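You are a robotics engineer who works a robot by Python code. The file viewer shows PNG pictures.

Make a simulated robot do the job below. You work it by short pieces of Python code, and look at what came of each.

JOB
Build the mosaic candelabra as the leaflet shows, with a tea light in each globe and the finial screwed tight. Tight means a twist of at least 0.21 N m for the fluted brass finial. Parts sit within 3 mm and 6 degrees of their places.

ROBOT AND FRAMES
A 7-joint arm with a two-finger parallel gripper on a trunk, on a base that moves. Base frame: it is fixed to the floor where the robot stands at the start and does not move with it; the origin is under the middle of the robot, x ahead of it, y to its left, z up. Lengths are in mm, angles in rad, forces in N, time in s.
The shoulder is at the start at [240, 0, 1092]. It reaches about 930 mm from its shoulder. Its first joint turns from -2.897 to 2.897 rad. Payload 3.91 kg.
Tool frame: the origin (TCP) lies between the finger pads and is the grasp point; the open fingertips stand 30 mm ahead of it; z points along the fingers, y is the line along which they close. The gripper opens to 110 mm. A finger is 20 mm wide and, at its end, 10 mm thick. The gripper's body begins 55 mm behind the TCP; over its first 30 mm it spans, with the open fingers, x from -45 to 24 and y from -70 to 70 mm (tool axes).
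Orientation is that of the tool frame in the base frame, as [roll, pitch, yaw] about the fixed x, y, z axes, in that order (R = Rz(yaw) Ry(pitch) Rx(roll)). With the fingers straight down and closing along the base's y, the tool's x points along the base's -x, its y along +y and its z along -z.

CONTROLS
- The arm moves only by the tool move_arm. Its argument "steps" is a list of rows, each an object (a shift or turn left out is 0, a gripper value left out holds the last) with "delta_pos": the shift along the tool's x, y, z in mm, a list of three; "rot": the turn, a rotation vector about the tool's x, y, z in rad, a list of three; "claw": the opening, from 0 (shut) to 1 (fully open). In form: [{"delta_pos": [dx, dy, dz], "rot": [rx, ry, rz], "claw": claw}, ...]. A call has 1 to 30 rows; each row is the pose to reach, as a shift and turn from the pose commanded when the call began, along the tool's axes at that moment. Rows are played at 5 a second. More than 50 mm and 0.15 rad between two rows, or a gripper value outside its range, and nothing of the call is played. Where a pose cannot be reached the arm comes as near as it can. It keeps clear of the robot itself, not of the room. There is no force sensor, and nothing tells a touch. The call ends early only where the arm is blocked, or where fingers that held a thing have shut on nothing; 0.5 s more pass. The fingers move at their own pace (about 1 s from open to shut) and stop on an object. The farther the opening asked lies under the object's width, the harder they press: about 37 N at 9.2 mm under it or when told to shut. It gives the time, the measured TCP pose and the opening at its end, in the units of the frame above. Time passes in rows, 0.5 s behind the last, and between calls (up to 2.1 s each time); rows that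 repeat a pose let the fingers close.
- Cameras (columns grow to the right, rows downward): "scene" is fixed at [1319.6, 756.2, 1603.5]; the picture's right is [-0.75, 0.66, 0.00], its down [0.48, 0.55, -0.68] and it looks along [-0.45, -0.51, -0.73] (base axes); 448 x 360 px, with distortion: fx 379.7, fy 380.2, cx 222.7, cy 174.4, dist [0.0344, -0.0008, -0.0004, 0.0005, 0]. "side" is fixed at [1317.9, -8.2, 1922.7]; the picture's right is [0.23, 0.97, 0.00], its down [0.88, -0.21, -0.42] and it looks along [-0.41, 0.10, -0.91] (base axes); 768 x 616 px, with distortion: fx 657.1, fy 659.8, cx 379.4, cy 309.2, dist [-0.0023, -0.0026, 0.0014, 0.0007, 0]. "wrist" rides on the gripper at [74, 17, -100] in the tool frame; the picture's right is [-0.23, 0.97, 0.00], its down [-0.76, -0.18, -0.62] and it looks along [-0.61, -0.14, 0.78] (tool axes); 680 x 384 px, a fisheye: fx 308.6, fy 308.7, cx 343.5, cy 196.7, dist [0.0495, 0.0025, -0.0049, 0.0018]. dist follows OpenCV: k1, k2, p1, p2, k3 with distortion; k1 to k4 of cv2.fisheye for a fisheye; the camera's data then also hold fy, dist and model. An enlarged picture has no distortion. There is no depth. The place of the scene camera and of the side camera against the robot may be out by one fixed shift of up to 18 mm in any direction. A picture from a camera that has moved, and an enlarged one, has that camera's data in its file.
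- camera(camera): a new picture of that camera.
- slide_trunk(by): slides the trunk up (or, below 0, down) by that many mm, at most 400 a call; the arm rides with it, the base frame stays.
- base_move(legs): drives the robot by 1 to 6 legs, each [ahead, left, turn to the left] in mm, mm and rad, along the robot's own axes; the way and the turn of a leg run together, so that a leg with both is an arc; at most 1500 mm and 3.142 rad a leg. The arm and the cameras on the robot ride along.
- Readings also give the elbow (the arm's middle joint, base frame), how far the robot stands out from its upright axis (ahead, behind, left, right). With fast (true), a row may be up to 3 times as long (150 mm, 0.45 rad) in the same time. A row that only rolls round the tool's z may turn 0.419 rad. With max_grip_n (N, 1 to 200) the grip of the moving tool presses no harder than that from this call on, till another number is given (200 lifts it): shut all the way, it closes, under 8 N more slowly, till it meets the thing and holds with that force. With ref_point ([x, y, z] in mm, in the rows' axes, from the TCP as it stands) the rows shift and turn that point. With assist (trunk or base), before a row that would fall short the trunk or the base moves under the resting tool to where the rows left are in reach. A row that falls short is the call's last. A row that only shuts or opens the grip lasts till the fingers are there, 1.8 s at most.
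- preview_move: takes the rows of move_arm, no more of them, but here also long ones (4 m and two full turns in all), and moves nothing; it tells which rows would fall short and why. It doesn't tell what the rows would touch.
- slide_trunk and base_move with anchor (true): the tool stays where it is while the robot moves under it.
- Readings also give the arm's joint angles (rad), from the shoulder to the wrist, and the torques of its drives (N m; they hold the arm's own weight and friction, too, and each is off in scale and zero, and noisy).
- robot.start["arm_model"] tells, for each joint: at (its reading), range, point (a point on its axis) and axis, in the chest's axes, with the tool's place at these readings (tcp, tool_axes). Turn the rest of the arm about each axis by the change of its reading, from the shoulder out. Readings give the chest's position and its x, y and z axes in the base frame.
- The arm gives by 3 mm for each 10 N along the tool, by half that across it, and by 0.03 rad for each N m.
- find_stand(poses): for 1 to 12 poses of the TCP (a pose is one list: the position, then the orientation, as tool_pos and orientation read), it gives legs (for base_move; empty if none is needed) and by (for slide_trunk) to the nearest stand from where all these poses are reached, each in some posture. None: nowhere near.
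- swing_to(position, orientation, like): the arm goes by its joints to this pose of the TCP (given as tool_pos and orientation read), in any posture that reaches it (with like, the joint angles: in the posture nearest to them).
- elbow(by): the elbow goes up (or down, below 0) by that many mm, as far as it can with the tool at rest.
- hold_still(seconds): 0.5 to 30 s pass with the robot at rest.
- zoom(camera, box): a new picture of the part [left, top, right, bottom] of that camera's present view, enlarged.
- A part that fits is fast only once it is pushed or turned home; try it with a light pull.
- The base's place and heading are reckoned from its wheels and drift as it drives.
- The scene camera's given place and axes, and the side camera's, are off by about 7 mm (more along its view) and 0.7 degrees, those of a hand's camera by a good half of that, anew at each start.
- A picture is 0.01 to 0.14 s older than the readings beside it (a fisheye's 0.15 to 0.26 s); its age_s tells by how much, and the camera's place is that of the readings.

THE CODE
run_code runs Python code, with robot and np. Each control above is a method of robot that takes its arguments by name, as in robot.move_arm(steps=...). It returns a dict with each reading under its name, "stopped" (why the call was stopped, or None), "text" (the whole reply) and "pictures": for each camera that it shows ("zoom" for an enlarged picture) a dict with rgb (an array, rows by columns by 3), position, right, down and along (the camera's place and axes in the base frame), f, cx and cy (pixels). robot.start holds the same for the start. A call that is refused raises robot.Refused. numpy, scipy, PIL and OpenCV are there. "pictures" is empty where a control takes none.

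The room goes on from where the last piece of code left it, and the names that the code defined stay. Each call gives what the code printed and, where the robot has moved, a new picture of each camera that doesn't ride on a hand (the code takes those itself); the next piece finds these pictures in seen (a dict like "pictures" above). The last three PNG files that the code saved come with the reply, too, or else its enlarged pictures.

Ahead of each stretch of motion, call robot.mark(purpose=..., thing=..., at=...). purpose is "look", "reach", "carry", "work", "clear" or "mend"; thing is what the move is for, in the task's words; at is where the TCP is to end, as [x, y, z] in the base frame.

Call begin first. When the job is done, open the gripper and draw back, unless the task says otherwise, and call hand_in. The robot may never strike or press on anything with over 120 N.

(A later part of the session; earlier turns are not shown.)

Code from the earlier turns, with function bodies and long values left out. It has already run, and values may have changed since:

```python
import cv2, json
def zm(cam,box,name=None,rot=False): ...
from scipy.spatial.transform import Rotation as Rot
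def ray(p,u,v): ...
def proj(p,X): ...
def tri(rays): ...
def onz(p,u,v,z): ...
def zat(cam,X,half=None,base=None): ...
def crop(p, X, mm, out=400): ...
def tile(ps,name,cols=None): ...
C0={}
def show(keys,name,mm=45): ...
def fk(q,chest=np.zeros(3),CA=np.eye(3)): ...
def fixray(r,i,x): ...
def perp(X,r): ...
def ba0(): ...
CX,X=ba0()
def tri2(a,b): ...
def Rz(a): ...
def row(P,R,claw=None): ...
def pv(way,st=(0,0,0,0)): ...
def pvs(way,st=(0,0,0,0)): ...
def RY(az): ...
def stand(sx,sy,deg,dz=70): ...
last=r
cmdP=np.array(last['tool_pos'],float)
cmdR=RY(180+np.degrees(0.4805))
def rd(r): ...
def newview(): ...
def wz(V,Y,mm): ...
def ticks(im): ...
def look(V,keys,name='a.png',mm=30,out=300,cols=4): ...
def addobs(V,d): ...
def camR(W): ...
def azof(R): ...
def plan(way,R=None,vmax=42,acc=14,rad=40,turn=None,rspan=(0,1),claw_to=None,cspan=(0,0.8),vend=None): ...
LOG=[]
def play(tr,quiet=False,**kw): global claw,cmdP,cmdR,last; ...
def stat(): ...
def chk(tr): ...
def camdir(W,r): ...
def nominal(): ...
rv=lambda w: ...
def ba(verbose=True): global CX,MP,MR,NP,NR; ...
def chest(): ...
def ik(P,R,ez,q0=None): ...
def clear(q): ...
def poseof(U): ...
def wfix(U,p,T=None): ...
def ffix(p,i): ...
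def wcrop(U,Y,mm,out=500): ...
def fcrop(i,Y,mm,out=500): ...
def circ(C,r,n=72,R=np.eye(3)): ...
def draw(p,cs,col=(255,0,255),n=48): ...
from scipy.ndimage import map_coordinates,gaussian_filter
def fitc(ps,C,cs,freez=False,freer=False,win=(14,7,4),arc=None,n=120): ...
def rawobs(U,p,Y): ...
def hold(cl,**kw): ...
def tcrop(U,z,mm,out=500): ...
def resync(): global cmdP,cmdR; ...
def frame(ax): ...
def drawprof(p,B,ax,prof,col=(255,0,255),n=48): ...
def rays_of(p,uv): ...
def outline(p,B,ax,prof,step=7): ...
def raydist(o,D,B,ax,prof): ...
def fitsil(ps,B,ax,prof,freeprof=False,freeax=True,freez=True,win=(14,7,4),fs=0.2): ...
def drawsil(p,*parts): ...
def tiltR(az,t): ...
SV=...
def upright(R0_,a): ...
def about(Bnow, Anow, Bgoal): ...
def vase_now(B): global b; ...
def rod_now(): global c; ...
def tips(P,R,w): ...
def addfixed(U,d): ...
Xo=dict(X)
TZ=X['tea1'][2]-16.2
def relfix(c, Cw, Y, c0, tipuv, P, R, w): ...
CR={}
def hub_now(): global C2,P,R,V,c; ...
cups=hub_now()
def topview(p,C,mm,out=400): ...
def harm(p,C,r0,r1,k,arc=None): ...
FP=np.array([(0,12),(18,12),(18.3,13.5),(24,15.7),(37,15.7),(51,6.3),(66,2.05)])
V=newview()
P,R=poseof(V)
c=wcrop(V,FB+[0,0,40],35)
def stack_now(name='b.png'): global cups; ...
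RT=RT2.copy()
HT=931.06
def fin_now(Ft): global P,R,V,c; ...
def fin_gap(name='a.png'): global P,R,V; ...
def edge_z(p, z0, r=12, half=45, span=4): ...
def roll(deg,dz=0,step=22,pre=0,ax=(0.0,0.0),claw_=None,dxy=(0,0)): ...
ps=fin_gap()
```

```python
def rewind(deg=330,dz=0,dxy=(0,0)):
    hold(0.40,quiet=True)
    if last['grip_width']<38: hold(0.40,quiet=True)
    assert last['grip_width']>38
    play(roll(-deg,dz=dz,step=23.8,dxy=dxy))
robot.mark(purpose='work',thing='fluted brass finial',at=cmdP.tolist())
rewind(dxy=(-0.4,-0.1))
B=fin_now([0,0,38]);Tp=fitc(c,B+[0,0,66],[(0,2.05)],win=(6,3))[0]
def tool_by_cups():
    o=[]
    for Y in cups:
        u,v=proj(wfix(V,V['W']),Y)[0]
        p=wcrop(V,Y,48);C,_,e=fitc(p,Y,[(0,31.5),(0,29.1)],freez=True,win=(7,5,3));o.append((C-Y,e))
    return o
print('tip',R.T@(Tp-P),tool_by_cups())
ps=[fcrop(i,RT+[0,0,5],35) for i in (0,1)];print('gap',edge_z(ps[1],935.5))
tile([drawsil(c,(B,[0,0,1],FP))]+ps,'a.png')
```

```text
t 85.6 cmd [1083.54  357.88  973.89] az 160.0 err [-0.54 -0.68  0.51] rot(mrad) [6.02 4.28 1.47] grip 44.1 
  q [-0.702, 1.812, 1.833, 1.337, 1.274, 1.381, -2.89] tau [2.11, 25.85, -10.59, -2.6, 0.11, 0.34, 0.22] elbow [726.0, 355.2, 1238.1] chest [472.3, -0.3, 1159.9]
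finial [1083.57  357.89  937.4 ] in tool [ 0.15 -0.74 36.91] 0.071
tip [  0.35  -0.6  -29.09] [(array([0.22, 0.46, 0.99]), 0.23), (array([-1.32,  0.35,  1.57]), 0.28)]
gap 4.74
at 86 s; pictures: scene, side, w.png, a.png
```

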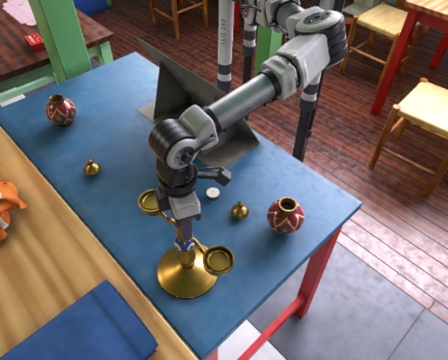

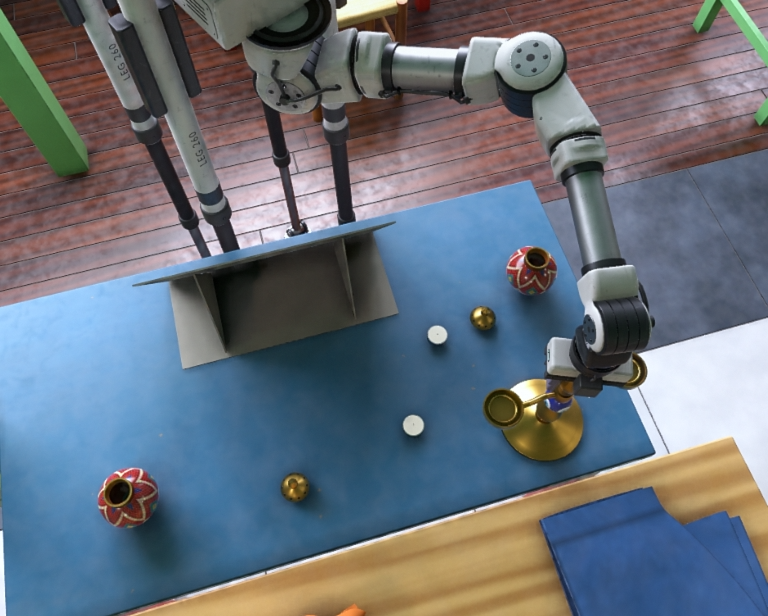

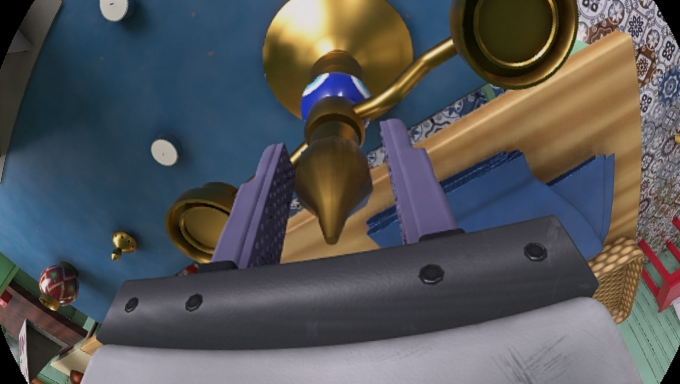

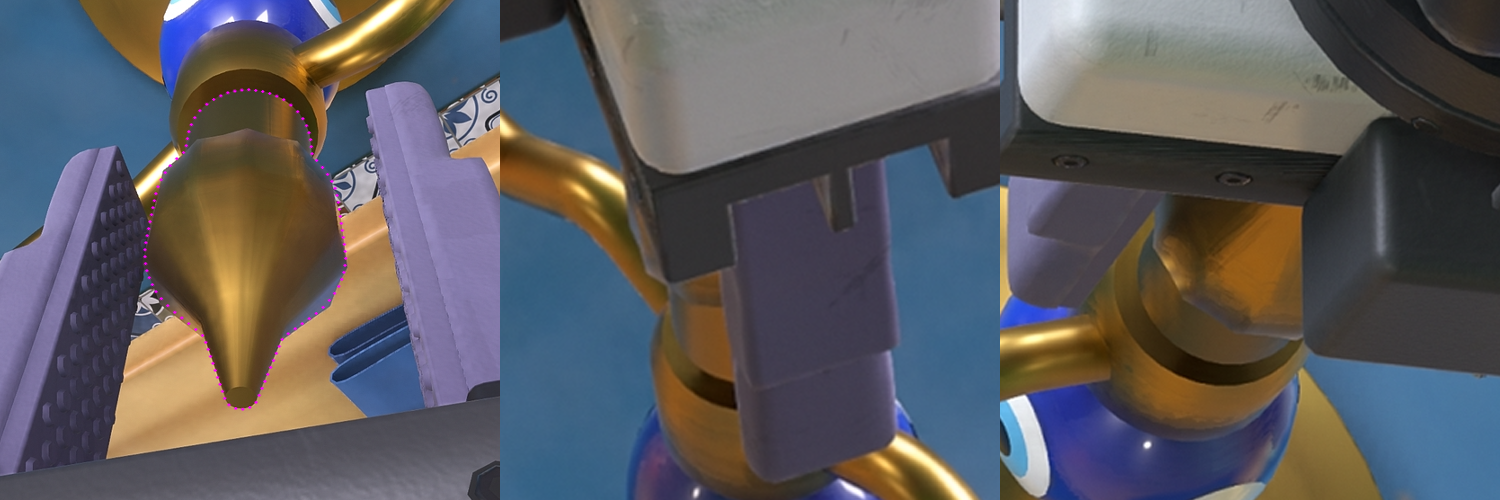

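```python
def grip(dxy=(0,0),n=2):
    P_=cmdP+[dxy[0],dxy[1],0];play([(P_,cmdR,0.0)]*n,quiet=True)
    if last['grip_width']>31.3: hold(0.0,quiet=True)
grip((-0.2,-0.5))
play(roll(330,dz=-1.4,step=23.8))
ps=fin_gap();print('gap',edge_z(ps[0],934.5,span=2),edge_z(ps[1],934.5,span=2))
```

```text
t 90.2 cmd [1083.34  357.38  972.49] az -170.0 err [ 0.26 -0.78  1.51] rot(mrad) [ 7.68  4.76 -0.95] grip 31.0 
  q [-0.726, 1.642, 1.616, 1.339, 1.491, 1.546, 2.838] tau [1.31, 26.57, -10.59, -2.17, 0.3, 0.36, 0.23] elbow [722.1, 367.1, 1184.8] chest [472.4, -0.4, 1159.9]
bottom z 933.506212302903 gap 2.4462123029030636
gap 2.94 3.49
at 90 s; pictures: scene, side, w.png, a.png
```

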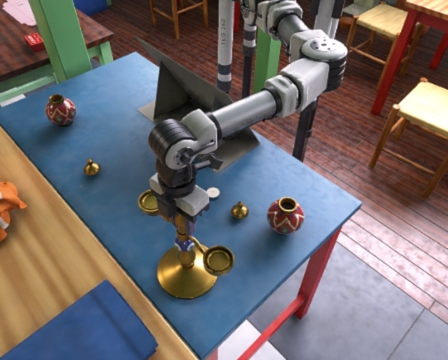

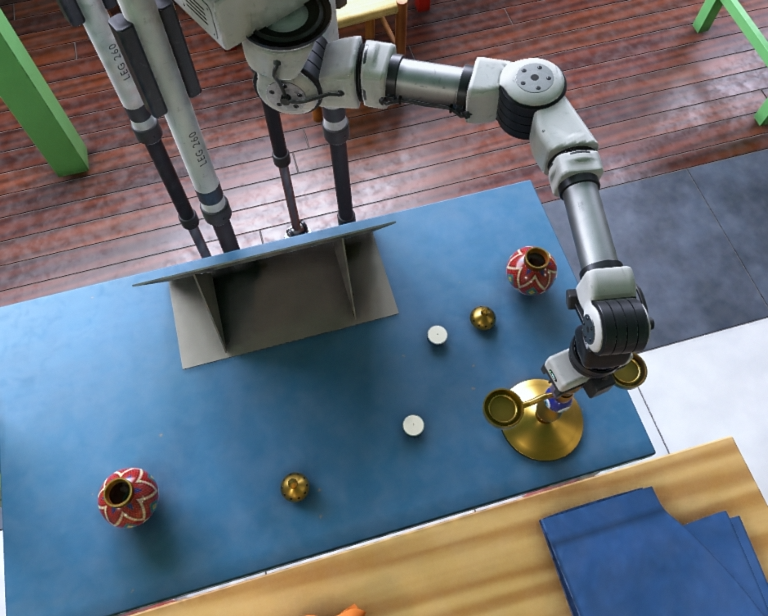

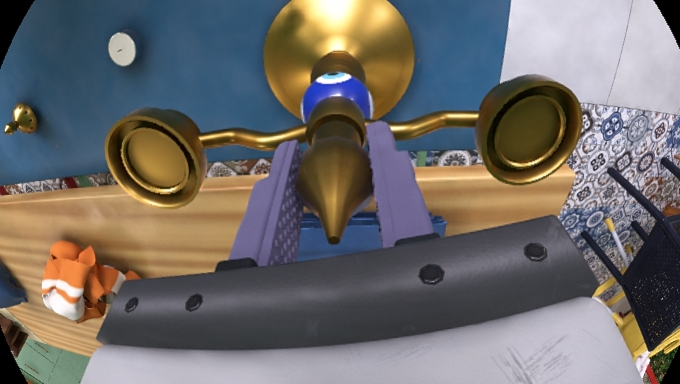

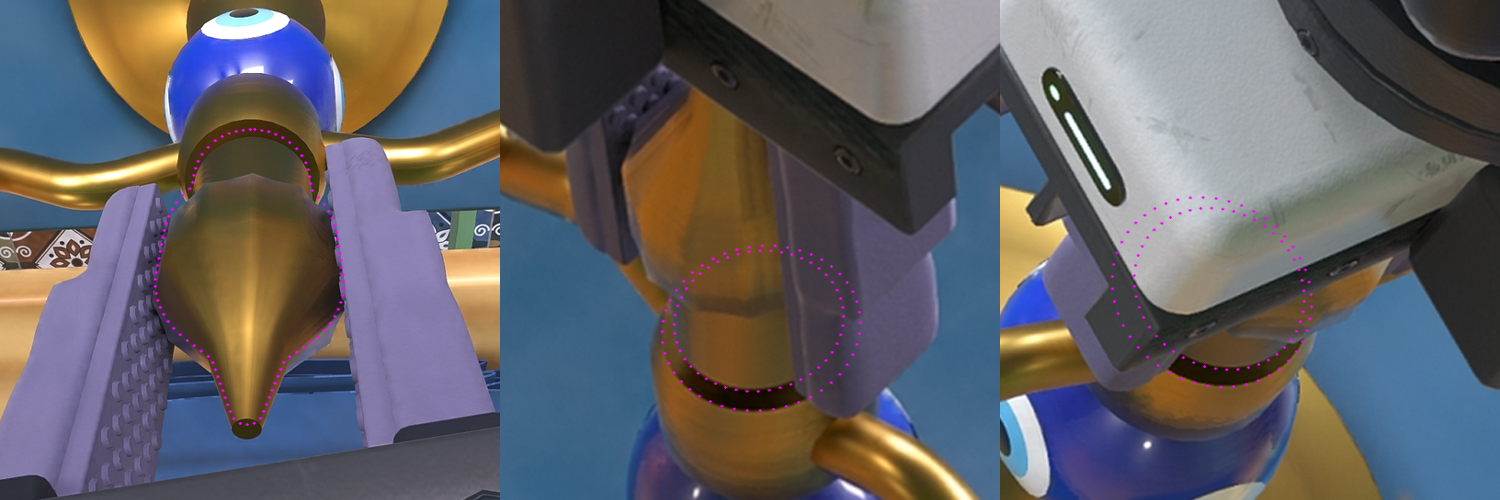

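```python
Ft=np.array([0,0,37.5])
rewind(dz=0.5);grip();play(roll(330,dz=-1.4,step=23.8))
ps=fin_gap();g=(edge_z(ps[0],933,span=1.2),edge_z(ps[1],933,span=1.2));print('gap',g)
assert 1.3<np.mean(g)<2.3
rewind(dz=0.5);grip();play(roll(270,dz=-1.1,step=23.8))
ps=fin_gap();print('gap',edge_z(ps[0],932,span=1.2),edge_z(ps[1],932,span=1.2))
stack_now()
```

```text
t 94.5 cmd [1083.34  357.38  972.99] az 160.0 err [ 1.26 -0.28  0.31] rot(mrad) [ 7.48 -0.49  5.48] grip 44.2 
  q [-0.7, 1.813, 1.838, 1.34, 1.272, 1.372, -2.897] tau [0.76, 26.0, -9.8, -2.71, 0.1, 0.33, 0.26] elbow [727.5, 358.1, 1237.1] chest [472.3, -0.4, 1160.0]
t 99.1 cmd [1083.34  357.38  971.59] az -170.0 err [ 1.16 -0.98  0.01] rot(mrad) [-0.5  -1.75 -0.94] grip 31.1 
  q [-0.726, 1.642, 1.618, 1.337, 1.487, 1.539, 2.841] tau [-0.21, 25.06, -10.46, -1.38, 0.54, 0.36, 0.17] elbow [722.1, 366.9, 1183.8] chest [472.4, -0.5, 1160.0]
bottom z 933.8105751803364 gap 2.7505751803364547
gap (np.float64(1.59), np.float64(2.14))
t 103.4 cmd [1083.34  357.38  972.09] az 160.0 err [ 0.26 -0.18 -0.29] rot(mrad) [ 2.69 -1.95  5.48] grip 44.1 
  q [-0.707, 1.803, 1.826, 1.342, 1.283, 1.377, -2.896] tau [1.97, 26.08, -9.04, -2.13, 0.23, 0.34, 0.28] elbow [724.2, 361.4, 1235.6] chest [473.7, -1.1, 1161.0]
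t 107.4 cmd [1083.34  357.38  970.99] az -110.0 err [ 0.76 -0.68 -0.09] rot(mrad) [-0.99  4.27 -4.15] grip 31.1 
  q [-0.726, 1.655, 1.635, 1.339, 1.47, 1.527, 1.796] tau [-1.18, 24.86, -9.82, -1.59, 0.55, 0.94, 0.22] elbow [721.1, 368.5, 1190.6] chest [473.9, -1.3, 1161.0]
bottom z 932.4079619066855 gap 1.3479619066855548
gap 0.54 0.84
cup [1091.9   252.19  939.14] 0.27
cup [1076.27  462.08  939.03] 0.29
mid [1084.09  357.13  939.09] az 94.2600650273468
at 107 s; pictures: scene, side, w.png, a.png, b.png
```

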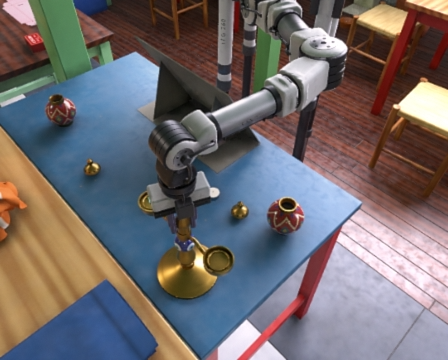

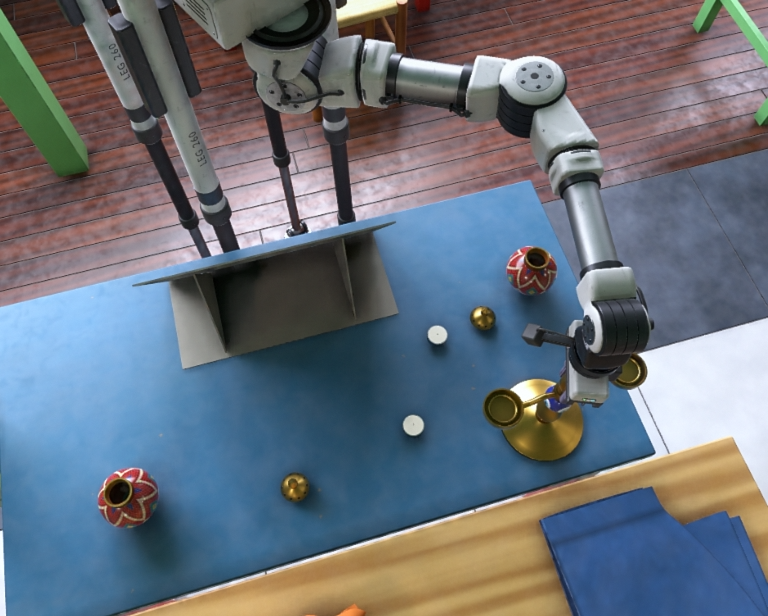

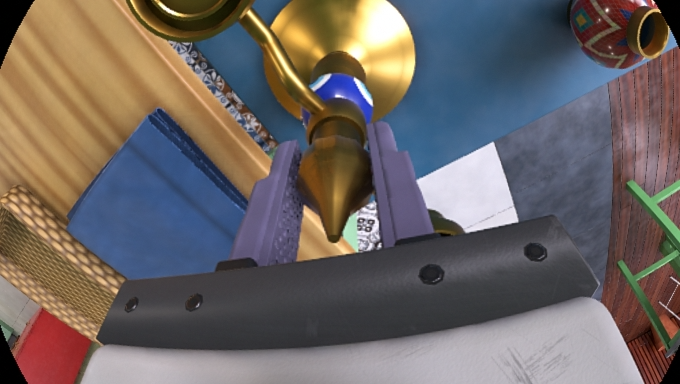

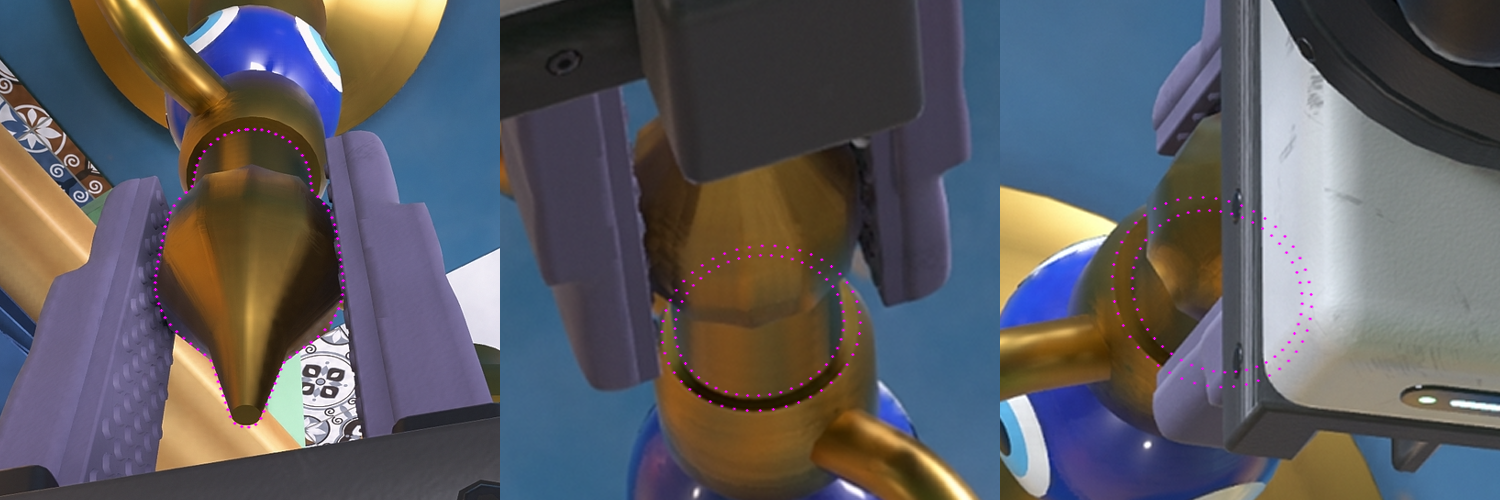

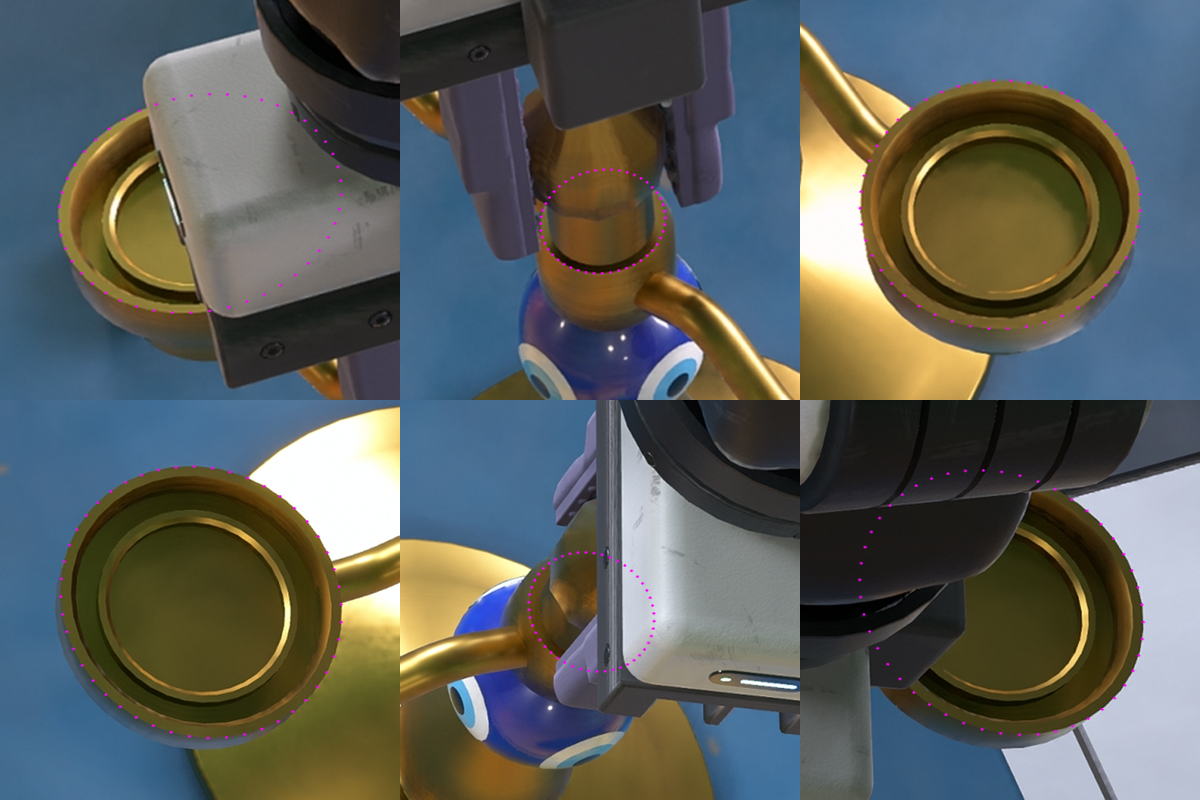

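```python
t7=[l[2]['joint torques'][6] for l in LOG[-18:]];T0=np.mean(t7);print('free tau7',T0,np.std(t7))
rewind(270,dz=0.5,dxy=(0.1,0.1));grip()
def tq():
    p_,R_=rd(last);return round(last['joint torques'][6]-T0,2),round(Rot.from_matrix(R_@cmdR.T).as_rotvec()[2]*1e3,1),last['grip_width'],round(azof(cmdR),1)
play(roll(110,dz=-0.45,step=22),quiet=True);print(tq())
for d in (30,20,12,10):
    play(roll(d,dz=-d/240,step=12),quiet=True);o=tq();print(o)
    if o[0]>0.14 or o[1]>8:break
ps=fin_gap();print('gap',edge_z(ps[0],931.3,span=1.0),edge_z(ps[1],931.3,span=1.0))
stack_now()
```

```text
free tau7 0.22000000000000003 0.06236095644623235
t 111.2 cmd [1083.44  357.48  971.49] az 160.0 err [ 0.66 -0.48  0.41] rot(mrad) [ 7.74 -2.71  4.49] grip 44.2 
  q [-0.705, 1.794, 1.815, 1.34, 1.295, 1.389, -2.899] tau [1.42, 25.64, -9.87, -2.48, -0.02, 0.31, 0.3] elbow [725.7, 359.4, 1230.0] chest [473.2, -1.3, 1159.6]
(np.float64(-0.0), np.float64(-1.7), 30.9, np.float64(50.0))
(np.float64(0.02), np.float64(-1.1), 30.9, np.float64(20.0))
(np.float64(-0.01), np.float64(-4.0), 30.9, np.float64(0.0))
(np.float64(0.08), np.float64(-3.6), 30.9, np.float64(-12.0))
(np.float64(0.3), np.float64(3.0), 30.9, np.float64(-22.0))
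bottom z 932.9274969829057 gap 1.8674969829057773
gap -0.31 0.34
cup [1091.85  252.2   939.08] 0.26
cup [1076.33  462.09  938.96] 0.27
mid [1084.09  357.14  939.02] az 94.22687605764573
at 117 s; pictures: scene, side, w.png, a.png, b.png
```

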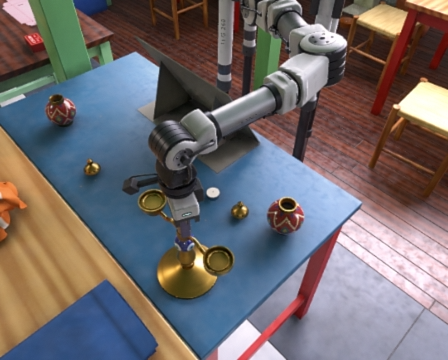

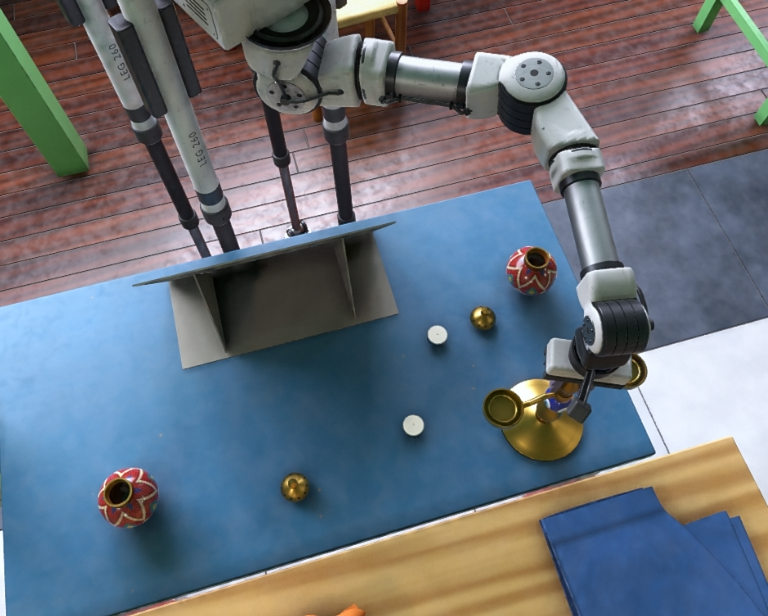

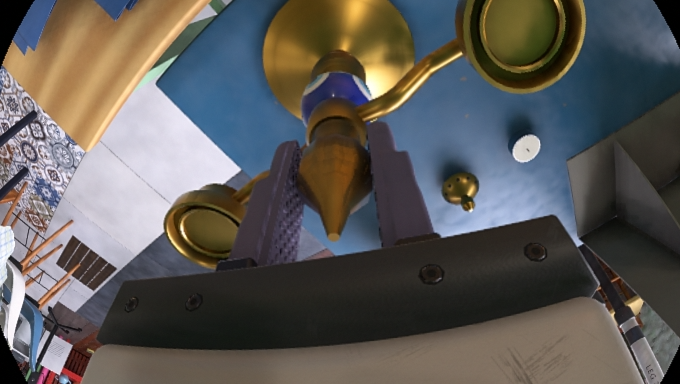

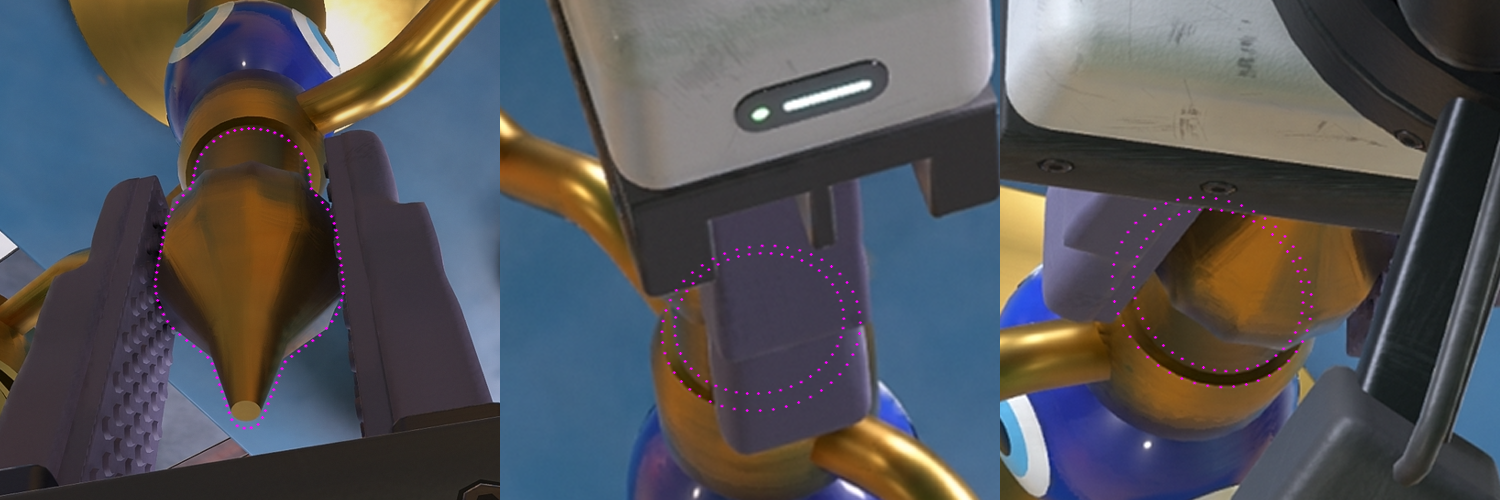

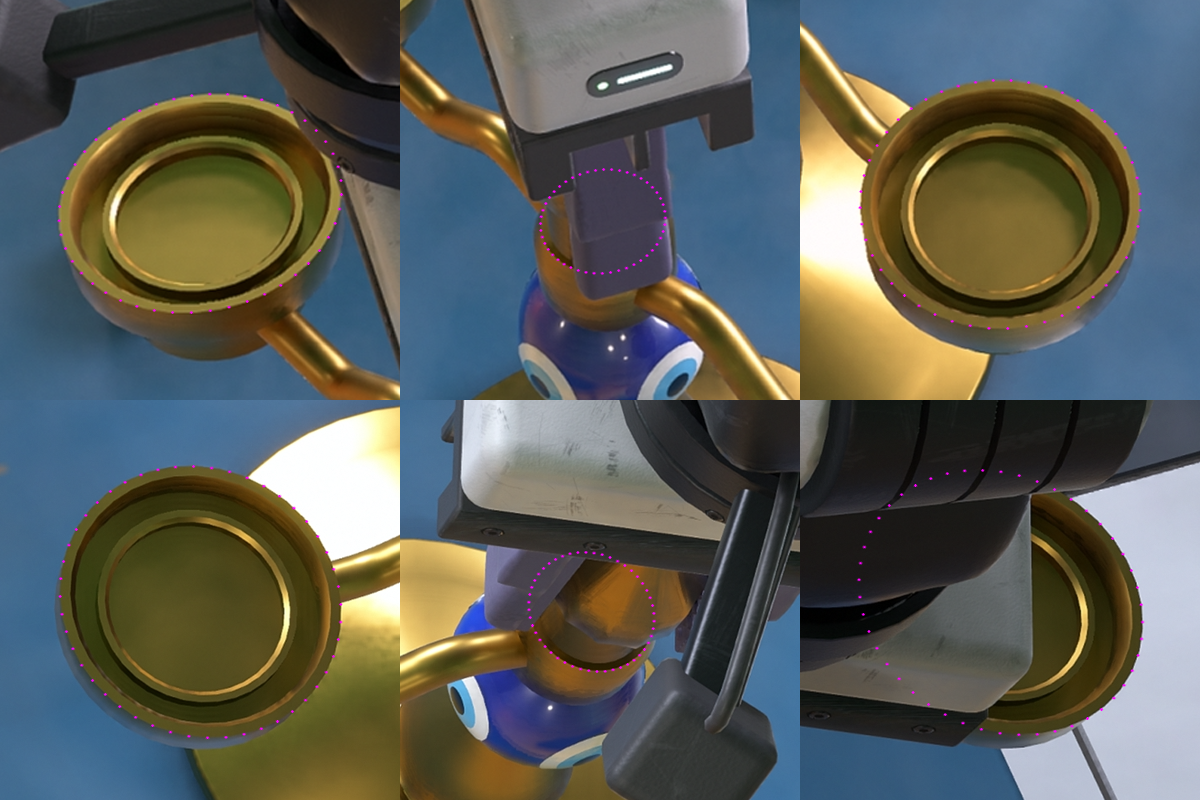

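```python
def avg7(n=4):
    global last
    v=[last['joint torques'][6]]
    for i in range(n):
        last=robot.hold_still(seconds=0.5);v.append(last['joint torques'][6])
    print('tau7',np.array(v)-T0,'mean %.2f'%(np.mean(v)-T0),tq(),last['joint angles'][6]);return np.mean(v)-T0
avg7(5)
print([(l[2]['joint angles'][6],l[2]['joint torques'][6]) for l in LOG[-30:]])
```

```text
tau7 [0.3  0.23 0.2  0.15 0.03 0.2 ] mean 0.18 (np.float64(0.2), np.float64(-0.0), 30.9, np.float64(-22.0)) 0.262
[(-1.763, 0.03), (-1.763, 0.28), (-2.625, 0.21), (-2.627, 0.17), (-2.628, 0.15), (-2.878, 0.22), (-2.882, 0.13), (-2.885, 0.37), (-0.637, 0.27), (2.838, 0.24), (2.84, 0.1), (-2.89, 0.22), (-2.89, 0.22), (2.838, 0.23), (2.838, 0.17), (-2.897, 0.26), (-2.882, 0.2), (2.841, 0.17), (2.841, 0.21), (-2.896, 0.28), (-2.894, 0.3), (1.796, 0.22), (1.798, 0.2), (-2.899, 0.3), (-2.897, 0.4), (-0.988, 0.22), (-0.468, 0.24), (-0.117, 0.21), (0.089, 0.3), (0.257, 0.52)]
at 119 s; pictures: scene, side
```

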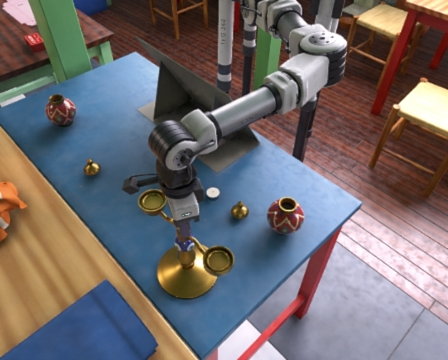

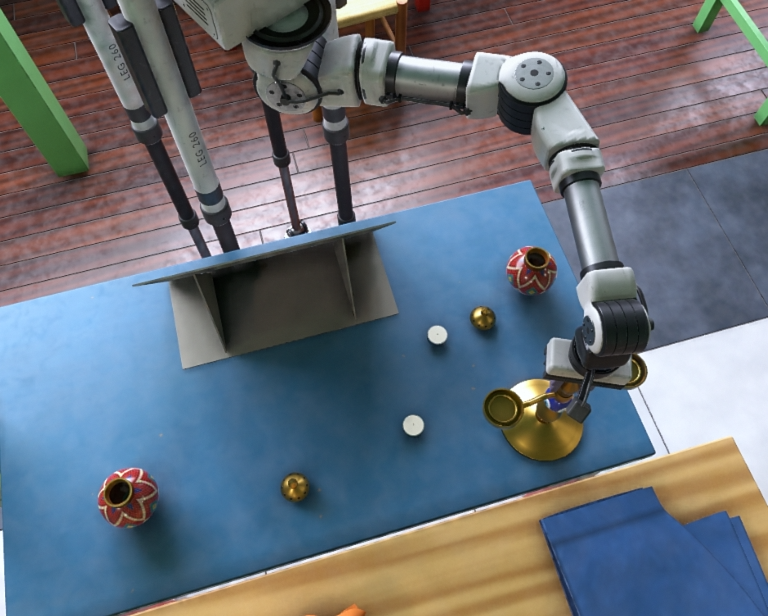

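```python
robot.mark(purpose='work',thing='fluted brass finial',at=cmdP.tolist())
V=newview();f0=tcrop(V,10,25)
play(roll(6,step=3),quiet=True);print(tq());avg7(2)
V=newview();f1=tcrop(V,10,25);tile([f0,f1],'a.png')
stack_now()
```

```text
(np.float64(0.32), np.float64(4.7), 30.9, np.float64(-28.0))
tau7 [0.32 0.24 0.22] mean 0.26 (np.float64(0.22), np.float64(-1.3), 30.9, np.float64(-28.0)) 0.365
cup [1091.35  252.17  939.07] 0.26
cup [1076.8   462.12  938.92] 0.27
mid [1084.07  357.15  939.  ] az 93.9644003057958
at 121 s; pictures: scene, side, w.png, a.png, b.png
```

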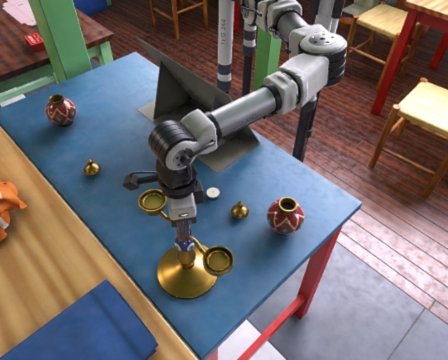

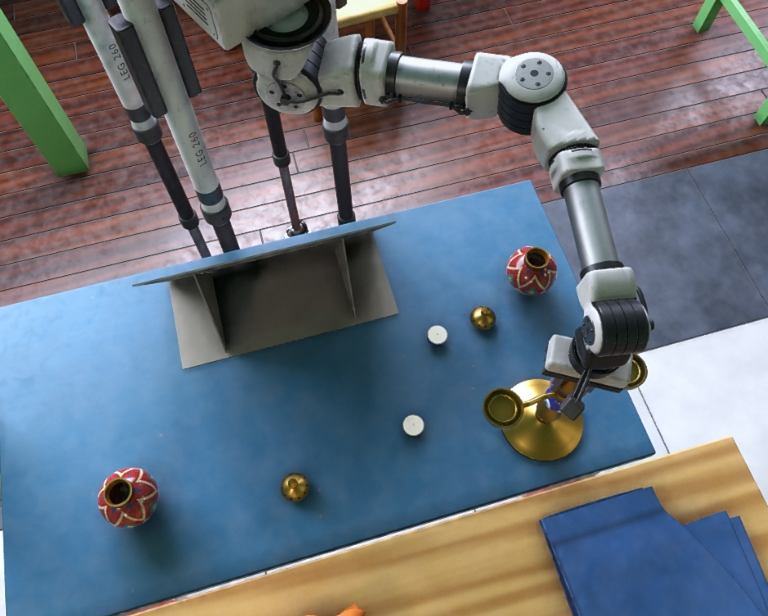

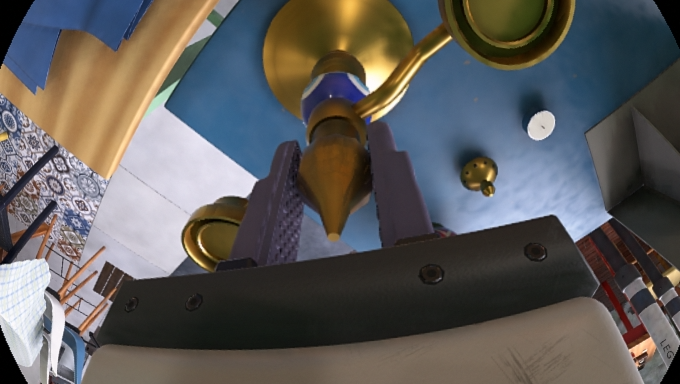

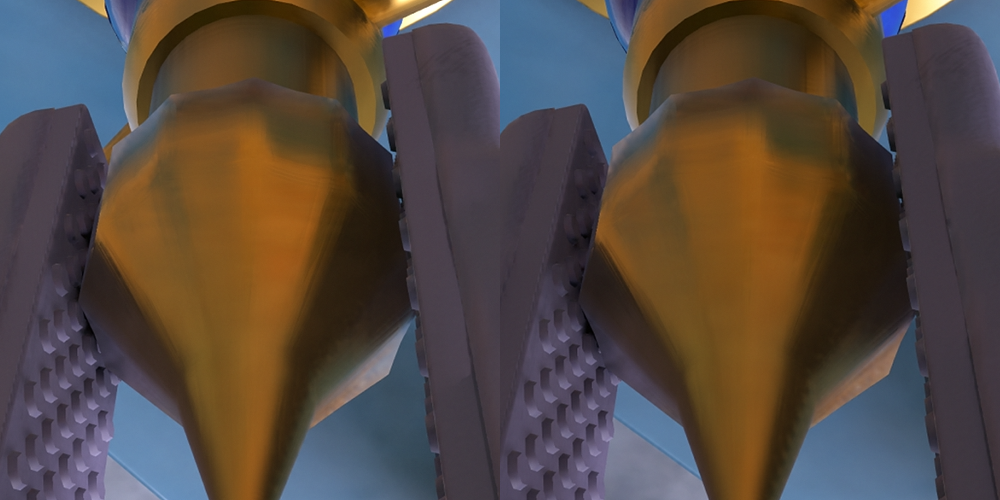

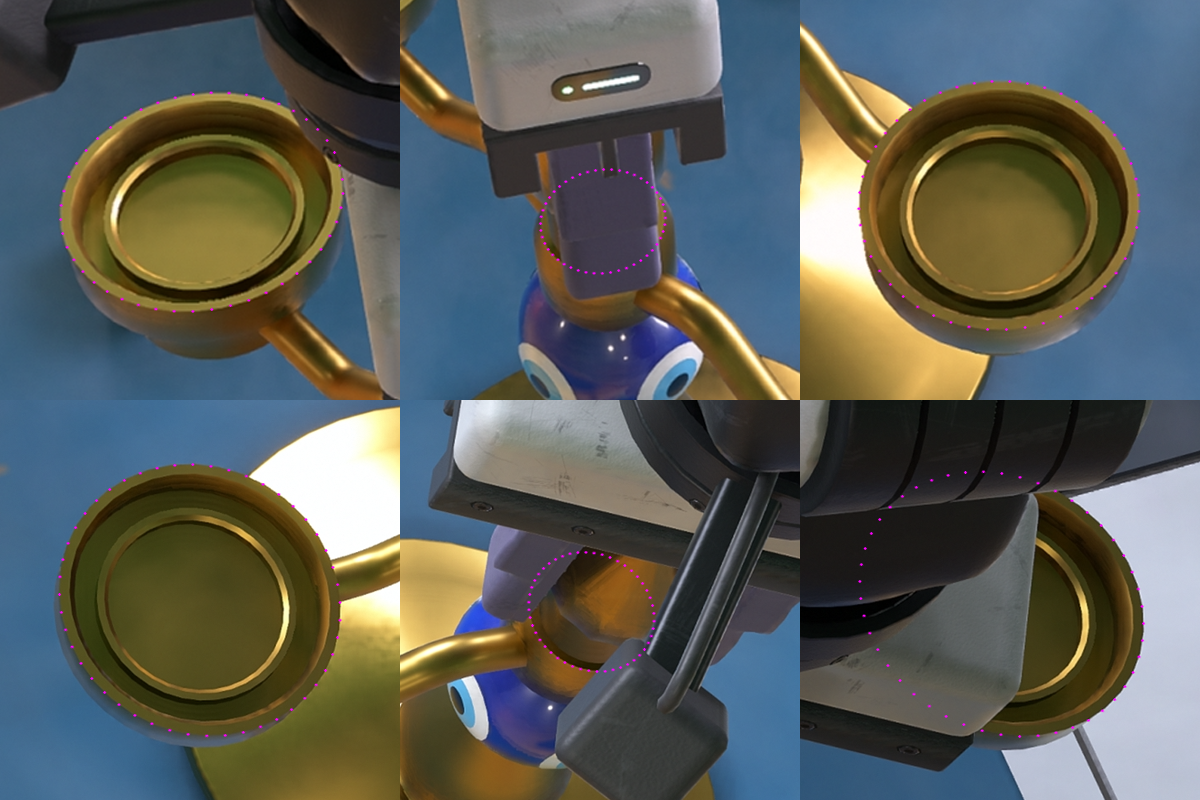

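```python
play(roll(6,step=3),quiet=True);print(tq());avg7(2)
V=newview();f2=tcrop(V,10,25);tile([f1,f2],'a.png')
stack_now()
```

```text
(np.float64(0.45), np.float64(10.4), 30.9, np.float64(-34.0))
tau7 [0.45 0.19 0.43] mean 0.36 (np.float64(0.43), np.float64(1.4), 30.9, np.float64(-34.0)) 0.468
cup [1090.97  252.16  939.06] 0.26
cup [1077.2   462.17  938.93] 0.31
mid [1084.09  357.16  939.  ] az 93.75152061734259
at 123 s; pictures: scene, side, w.png, a.png, b.png
```

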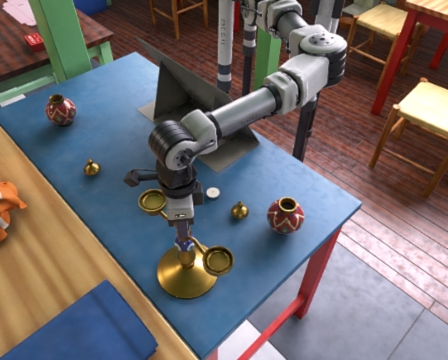

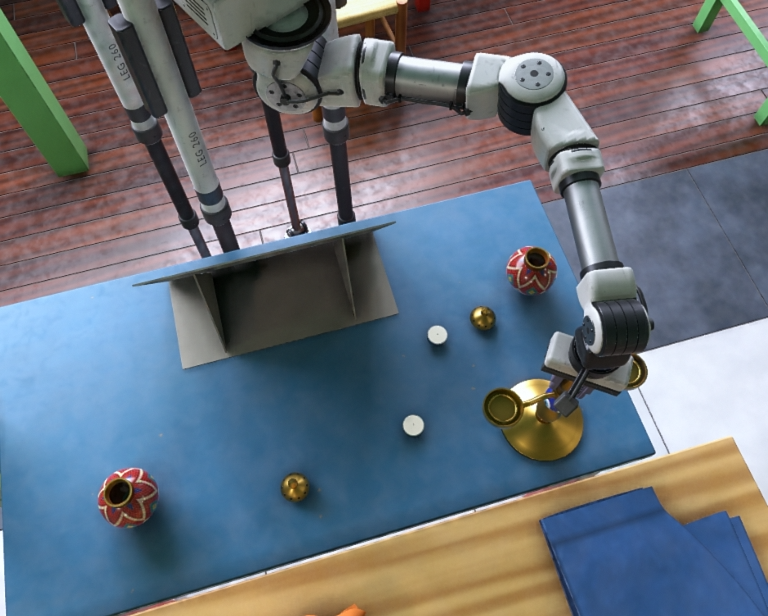

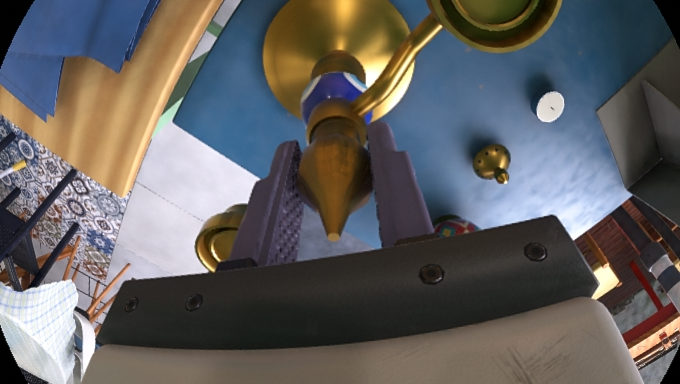

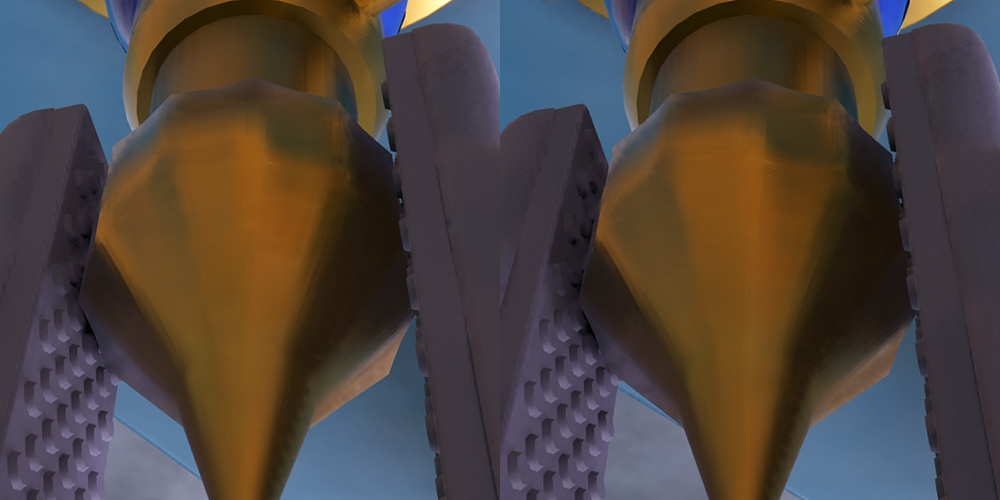

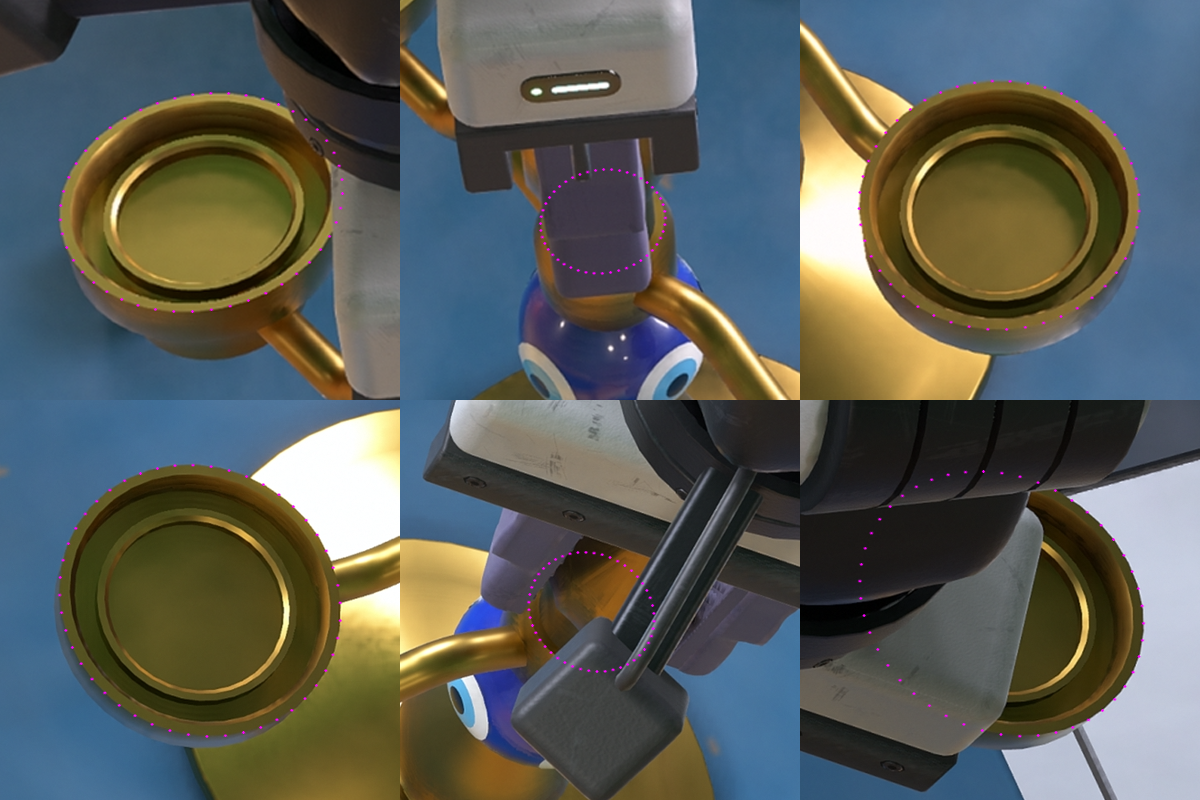

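```python
Y=cups[1];p=fcrop(0,Y,36,700)
def zprofile(p,Y,r,zs,far=True,half=30):
    a0=np.arctan2(*(p['position']-Y)[1::-1])+np.pi*far;a=a0+np.radians(np.linspace(-half,half,41))
    Q=np.stack([Y[0]+r*np.cos(a)[:,None]+0*zs,Y[1]+r*np.sin(a)[:,None]+0*zs,Y[2]+zs+0*a[:,None]],-1);uv=proj(p,Q.reshape(-1,3)).reshape(41,-1,2).astype(np.float32)
    return cv2.remap(p['rgb'].astype(np.float32),uv[...,0],uv[...,1],cv2.INTER_LINEAR).mean(0)
zs=np.arange(-3,-15,-0.5);pc=ffix(C0['cupR'][0],0)
for z,a_,b_,c_ in zip(zs,zprofile(p,Y,19.8,zs),zprofile(pc,CR['cupR'][0],19.8,zs),zprofile(pc,CR['cupR'][0],27.6,zs)):print(z,a_.round(),b_.round(),c_.round())
pt_=SV['tea'];T1=np.r_[Xo['tea1'][:2],759.4]
B_,A_,TP_,e=fitsil([pt_],T1,[0,0,1],[(0,18),(1,19),(15.5,19),(16,18)],freeax=False,win=(25,12,6,4));print(B_-T1,e)
G1=np.r_[X['globe1'][:2],TZ];G2=np.r_[X['globe2'][:2],TZ]
gz=[fcrop(0,G2+[0,0,50],70,700),fcrop(1,G2+[0,0,50],70,700),fcrop(0,G1+[0,0,50],70,700)]
tile([draw(p,[(Y-[0,0,10],19.8),(Y-[0,0,10],27.6)]),cv2.resize(drawsil(pt_,(B_,A_,TP_)),(700,700))],'a.png')
tile([draw(gz[0],[(G2,26.5),(G2+[0,0,100],24),(G2+[0,0,86],24),(G2+[0,0,100],21)]),topview(gz[1],G2+[0,0,75],55,700)],'b.png')
```

```text
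-3.0 [116.  94.  37.] [136. 120.  56.] [61. 44. 12.]
-3.5 [116.  93.  35.] [95. 81. 26.] [55. 38.  9.]
-4.0 [117.  94.  37.] [83. 71. 23.] [50. 34.  7.]
-4.5 [116.  95.  42.] [85. 74. 30.] [47. 32.  6.]
-5.0 [89. 71. 27.] [73. 60. 21.] [48. 33.  8.]
-5.5 [49. 35.  3.] [51. 38.  4.] [49. 35.  9.]
-6.0 [34. 24.  0.] [43. 29.  0.] [46. 33.  8.]
-6.5 [36. 27.  1.] [45. 30.  1.] [42. 30.  6.]
-7.0 [35. 27.  1.] [43. 30.  1.] [38. 26.  3.]
-7.5 [35. 27.  0.] [43. 32.  0.] [35. 25.  1.]
-8.0 [42. 36.  4.] [53. 46.  7.] [36. 27.  1.]
-8.5 [52. 48. 12.] [68. 67. 21.] [42. 34.  3.]
-9.0 [55. 52. 14.] [73. 76. 25.] [71. 61. 18.]
-9.5 [54. 53. 13.] [72. 77. 23.] [126. 112.  55.]
-10.0 [56. 55. 14.] [73. 79. 23.] [164. 147.  80.]
-10.5 [57. 57. 16.] [75. 81. 25.] [165. 147.  78.]
-11.0 [59. 59. 16.] [78. 84. 26.] [138. 122.  56.]
-11.5 [60. 60. 17.] [84. 88. 29.] [112.  97.  38.]
-12.0 [61. 61. 18.] [92. 93. 33.] [102.  87.  33.]
-12.5 [61. 61. 18.] [102.  99.  37.] [99. 82. 33.]
-13.0 [61. 61. 18.] [114. 107.  43.] [90. 73. 27.]
-13.5 [62. 61. 18.] [127. 116.  50.] [77. 59. 18.]
-14.0 [63. 62. 18.] [139. 124.  56.] [64. 46. 11.]
-14.5 [65. 64. 20.] [147. 131.  60.] [54. 37.  4.]
[-1.47 -0.36  0.29] 0.079
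at 123 s; pictures: a.png, b.png
```

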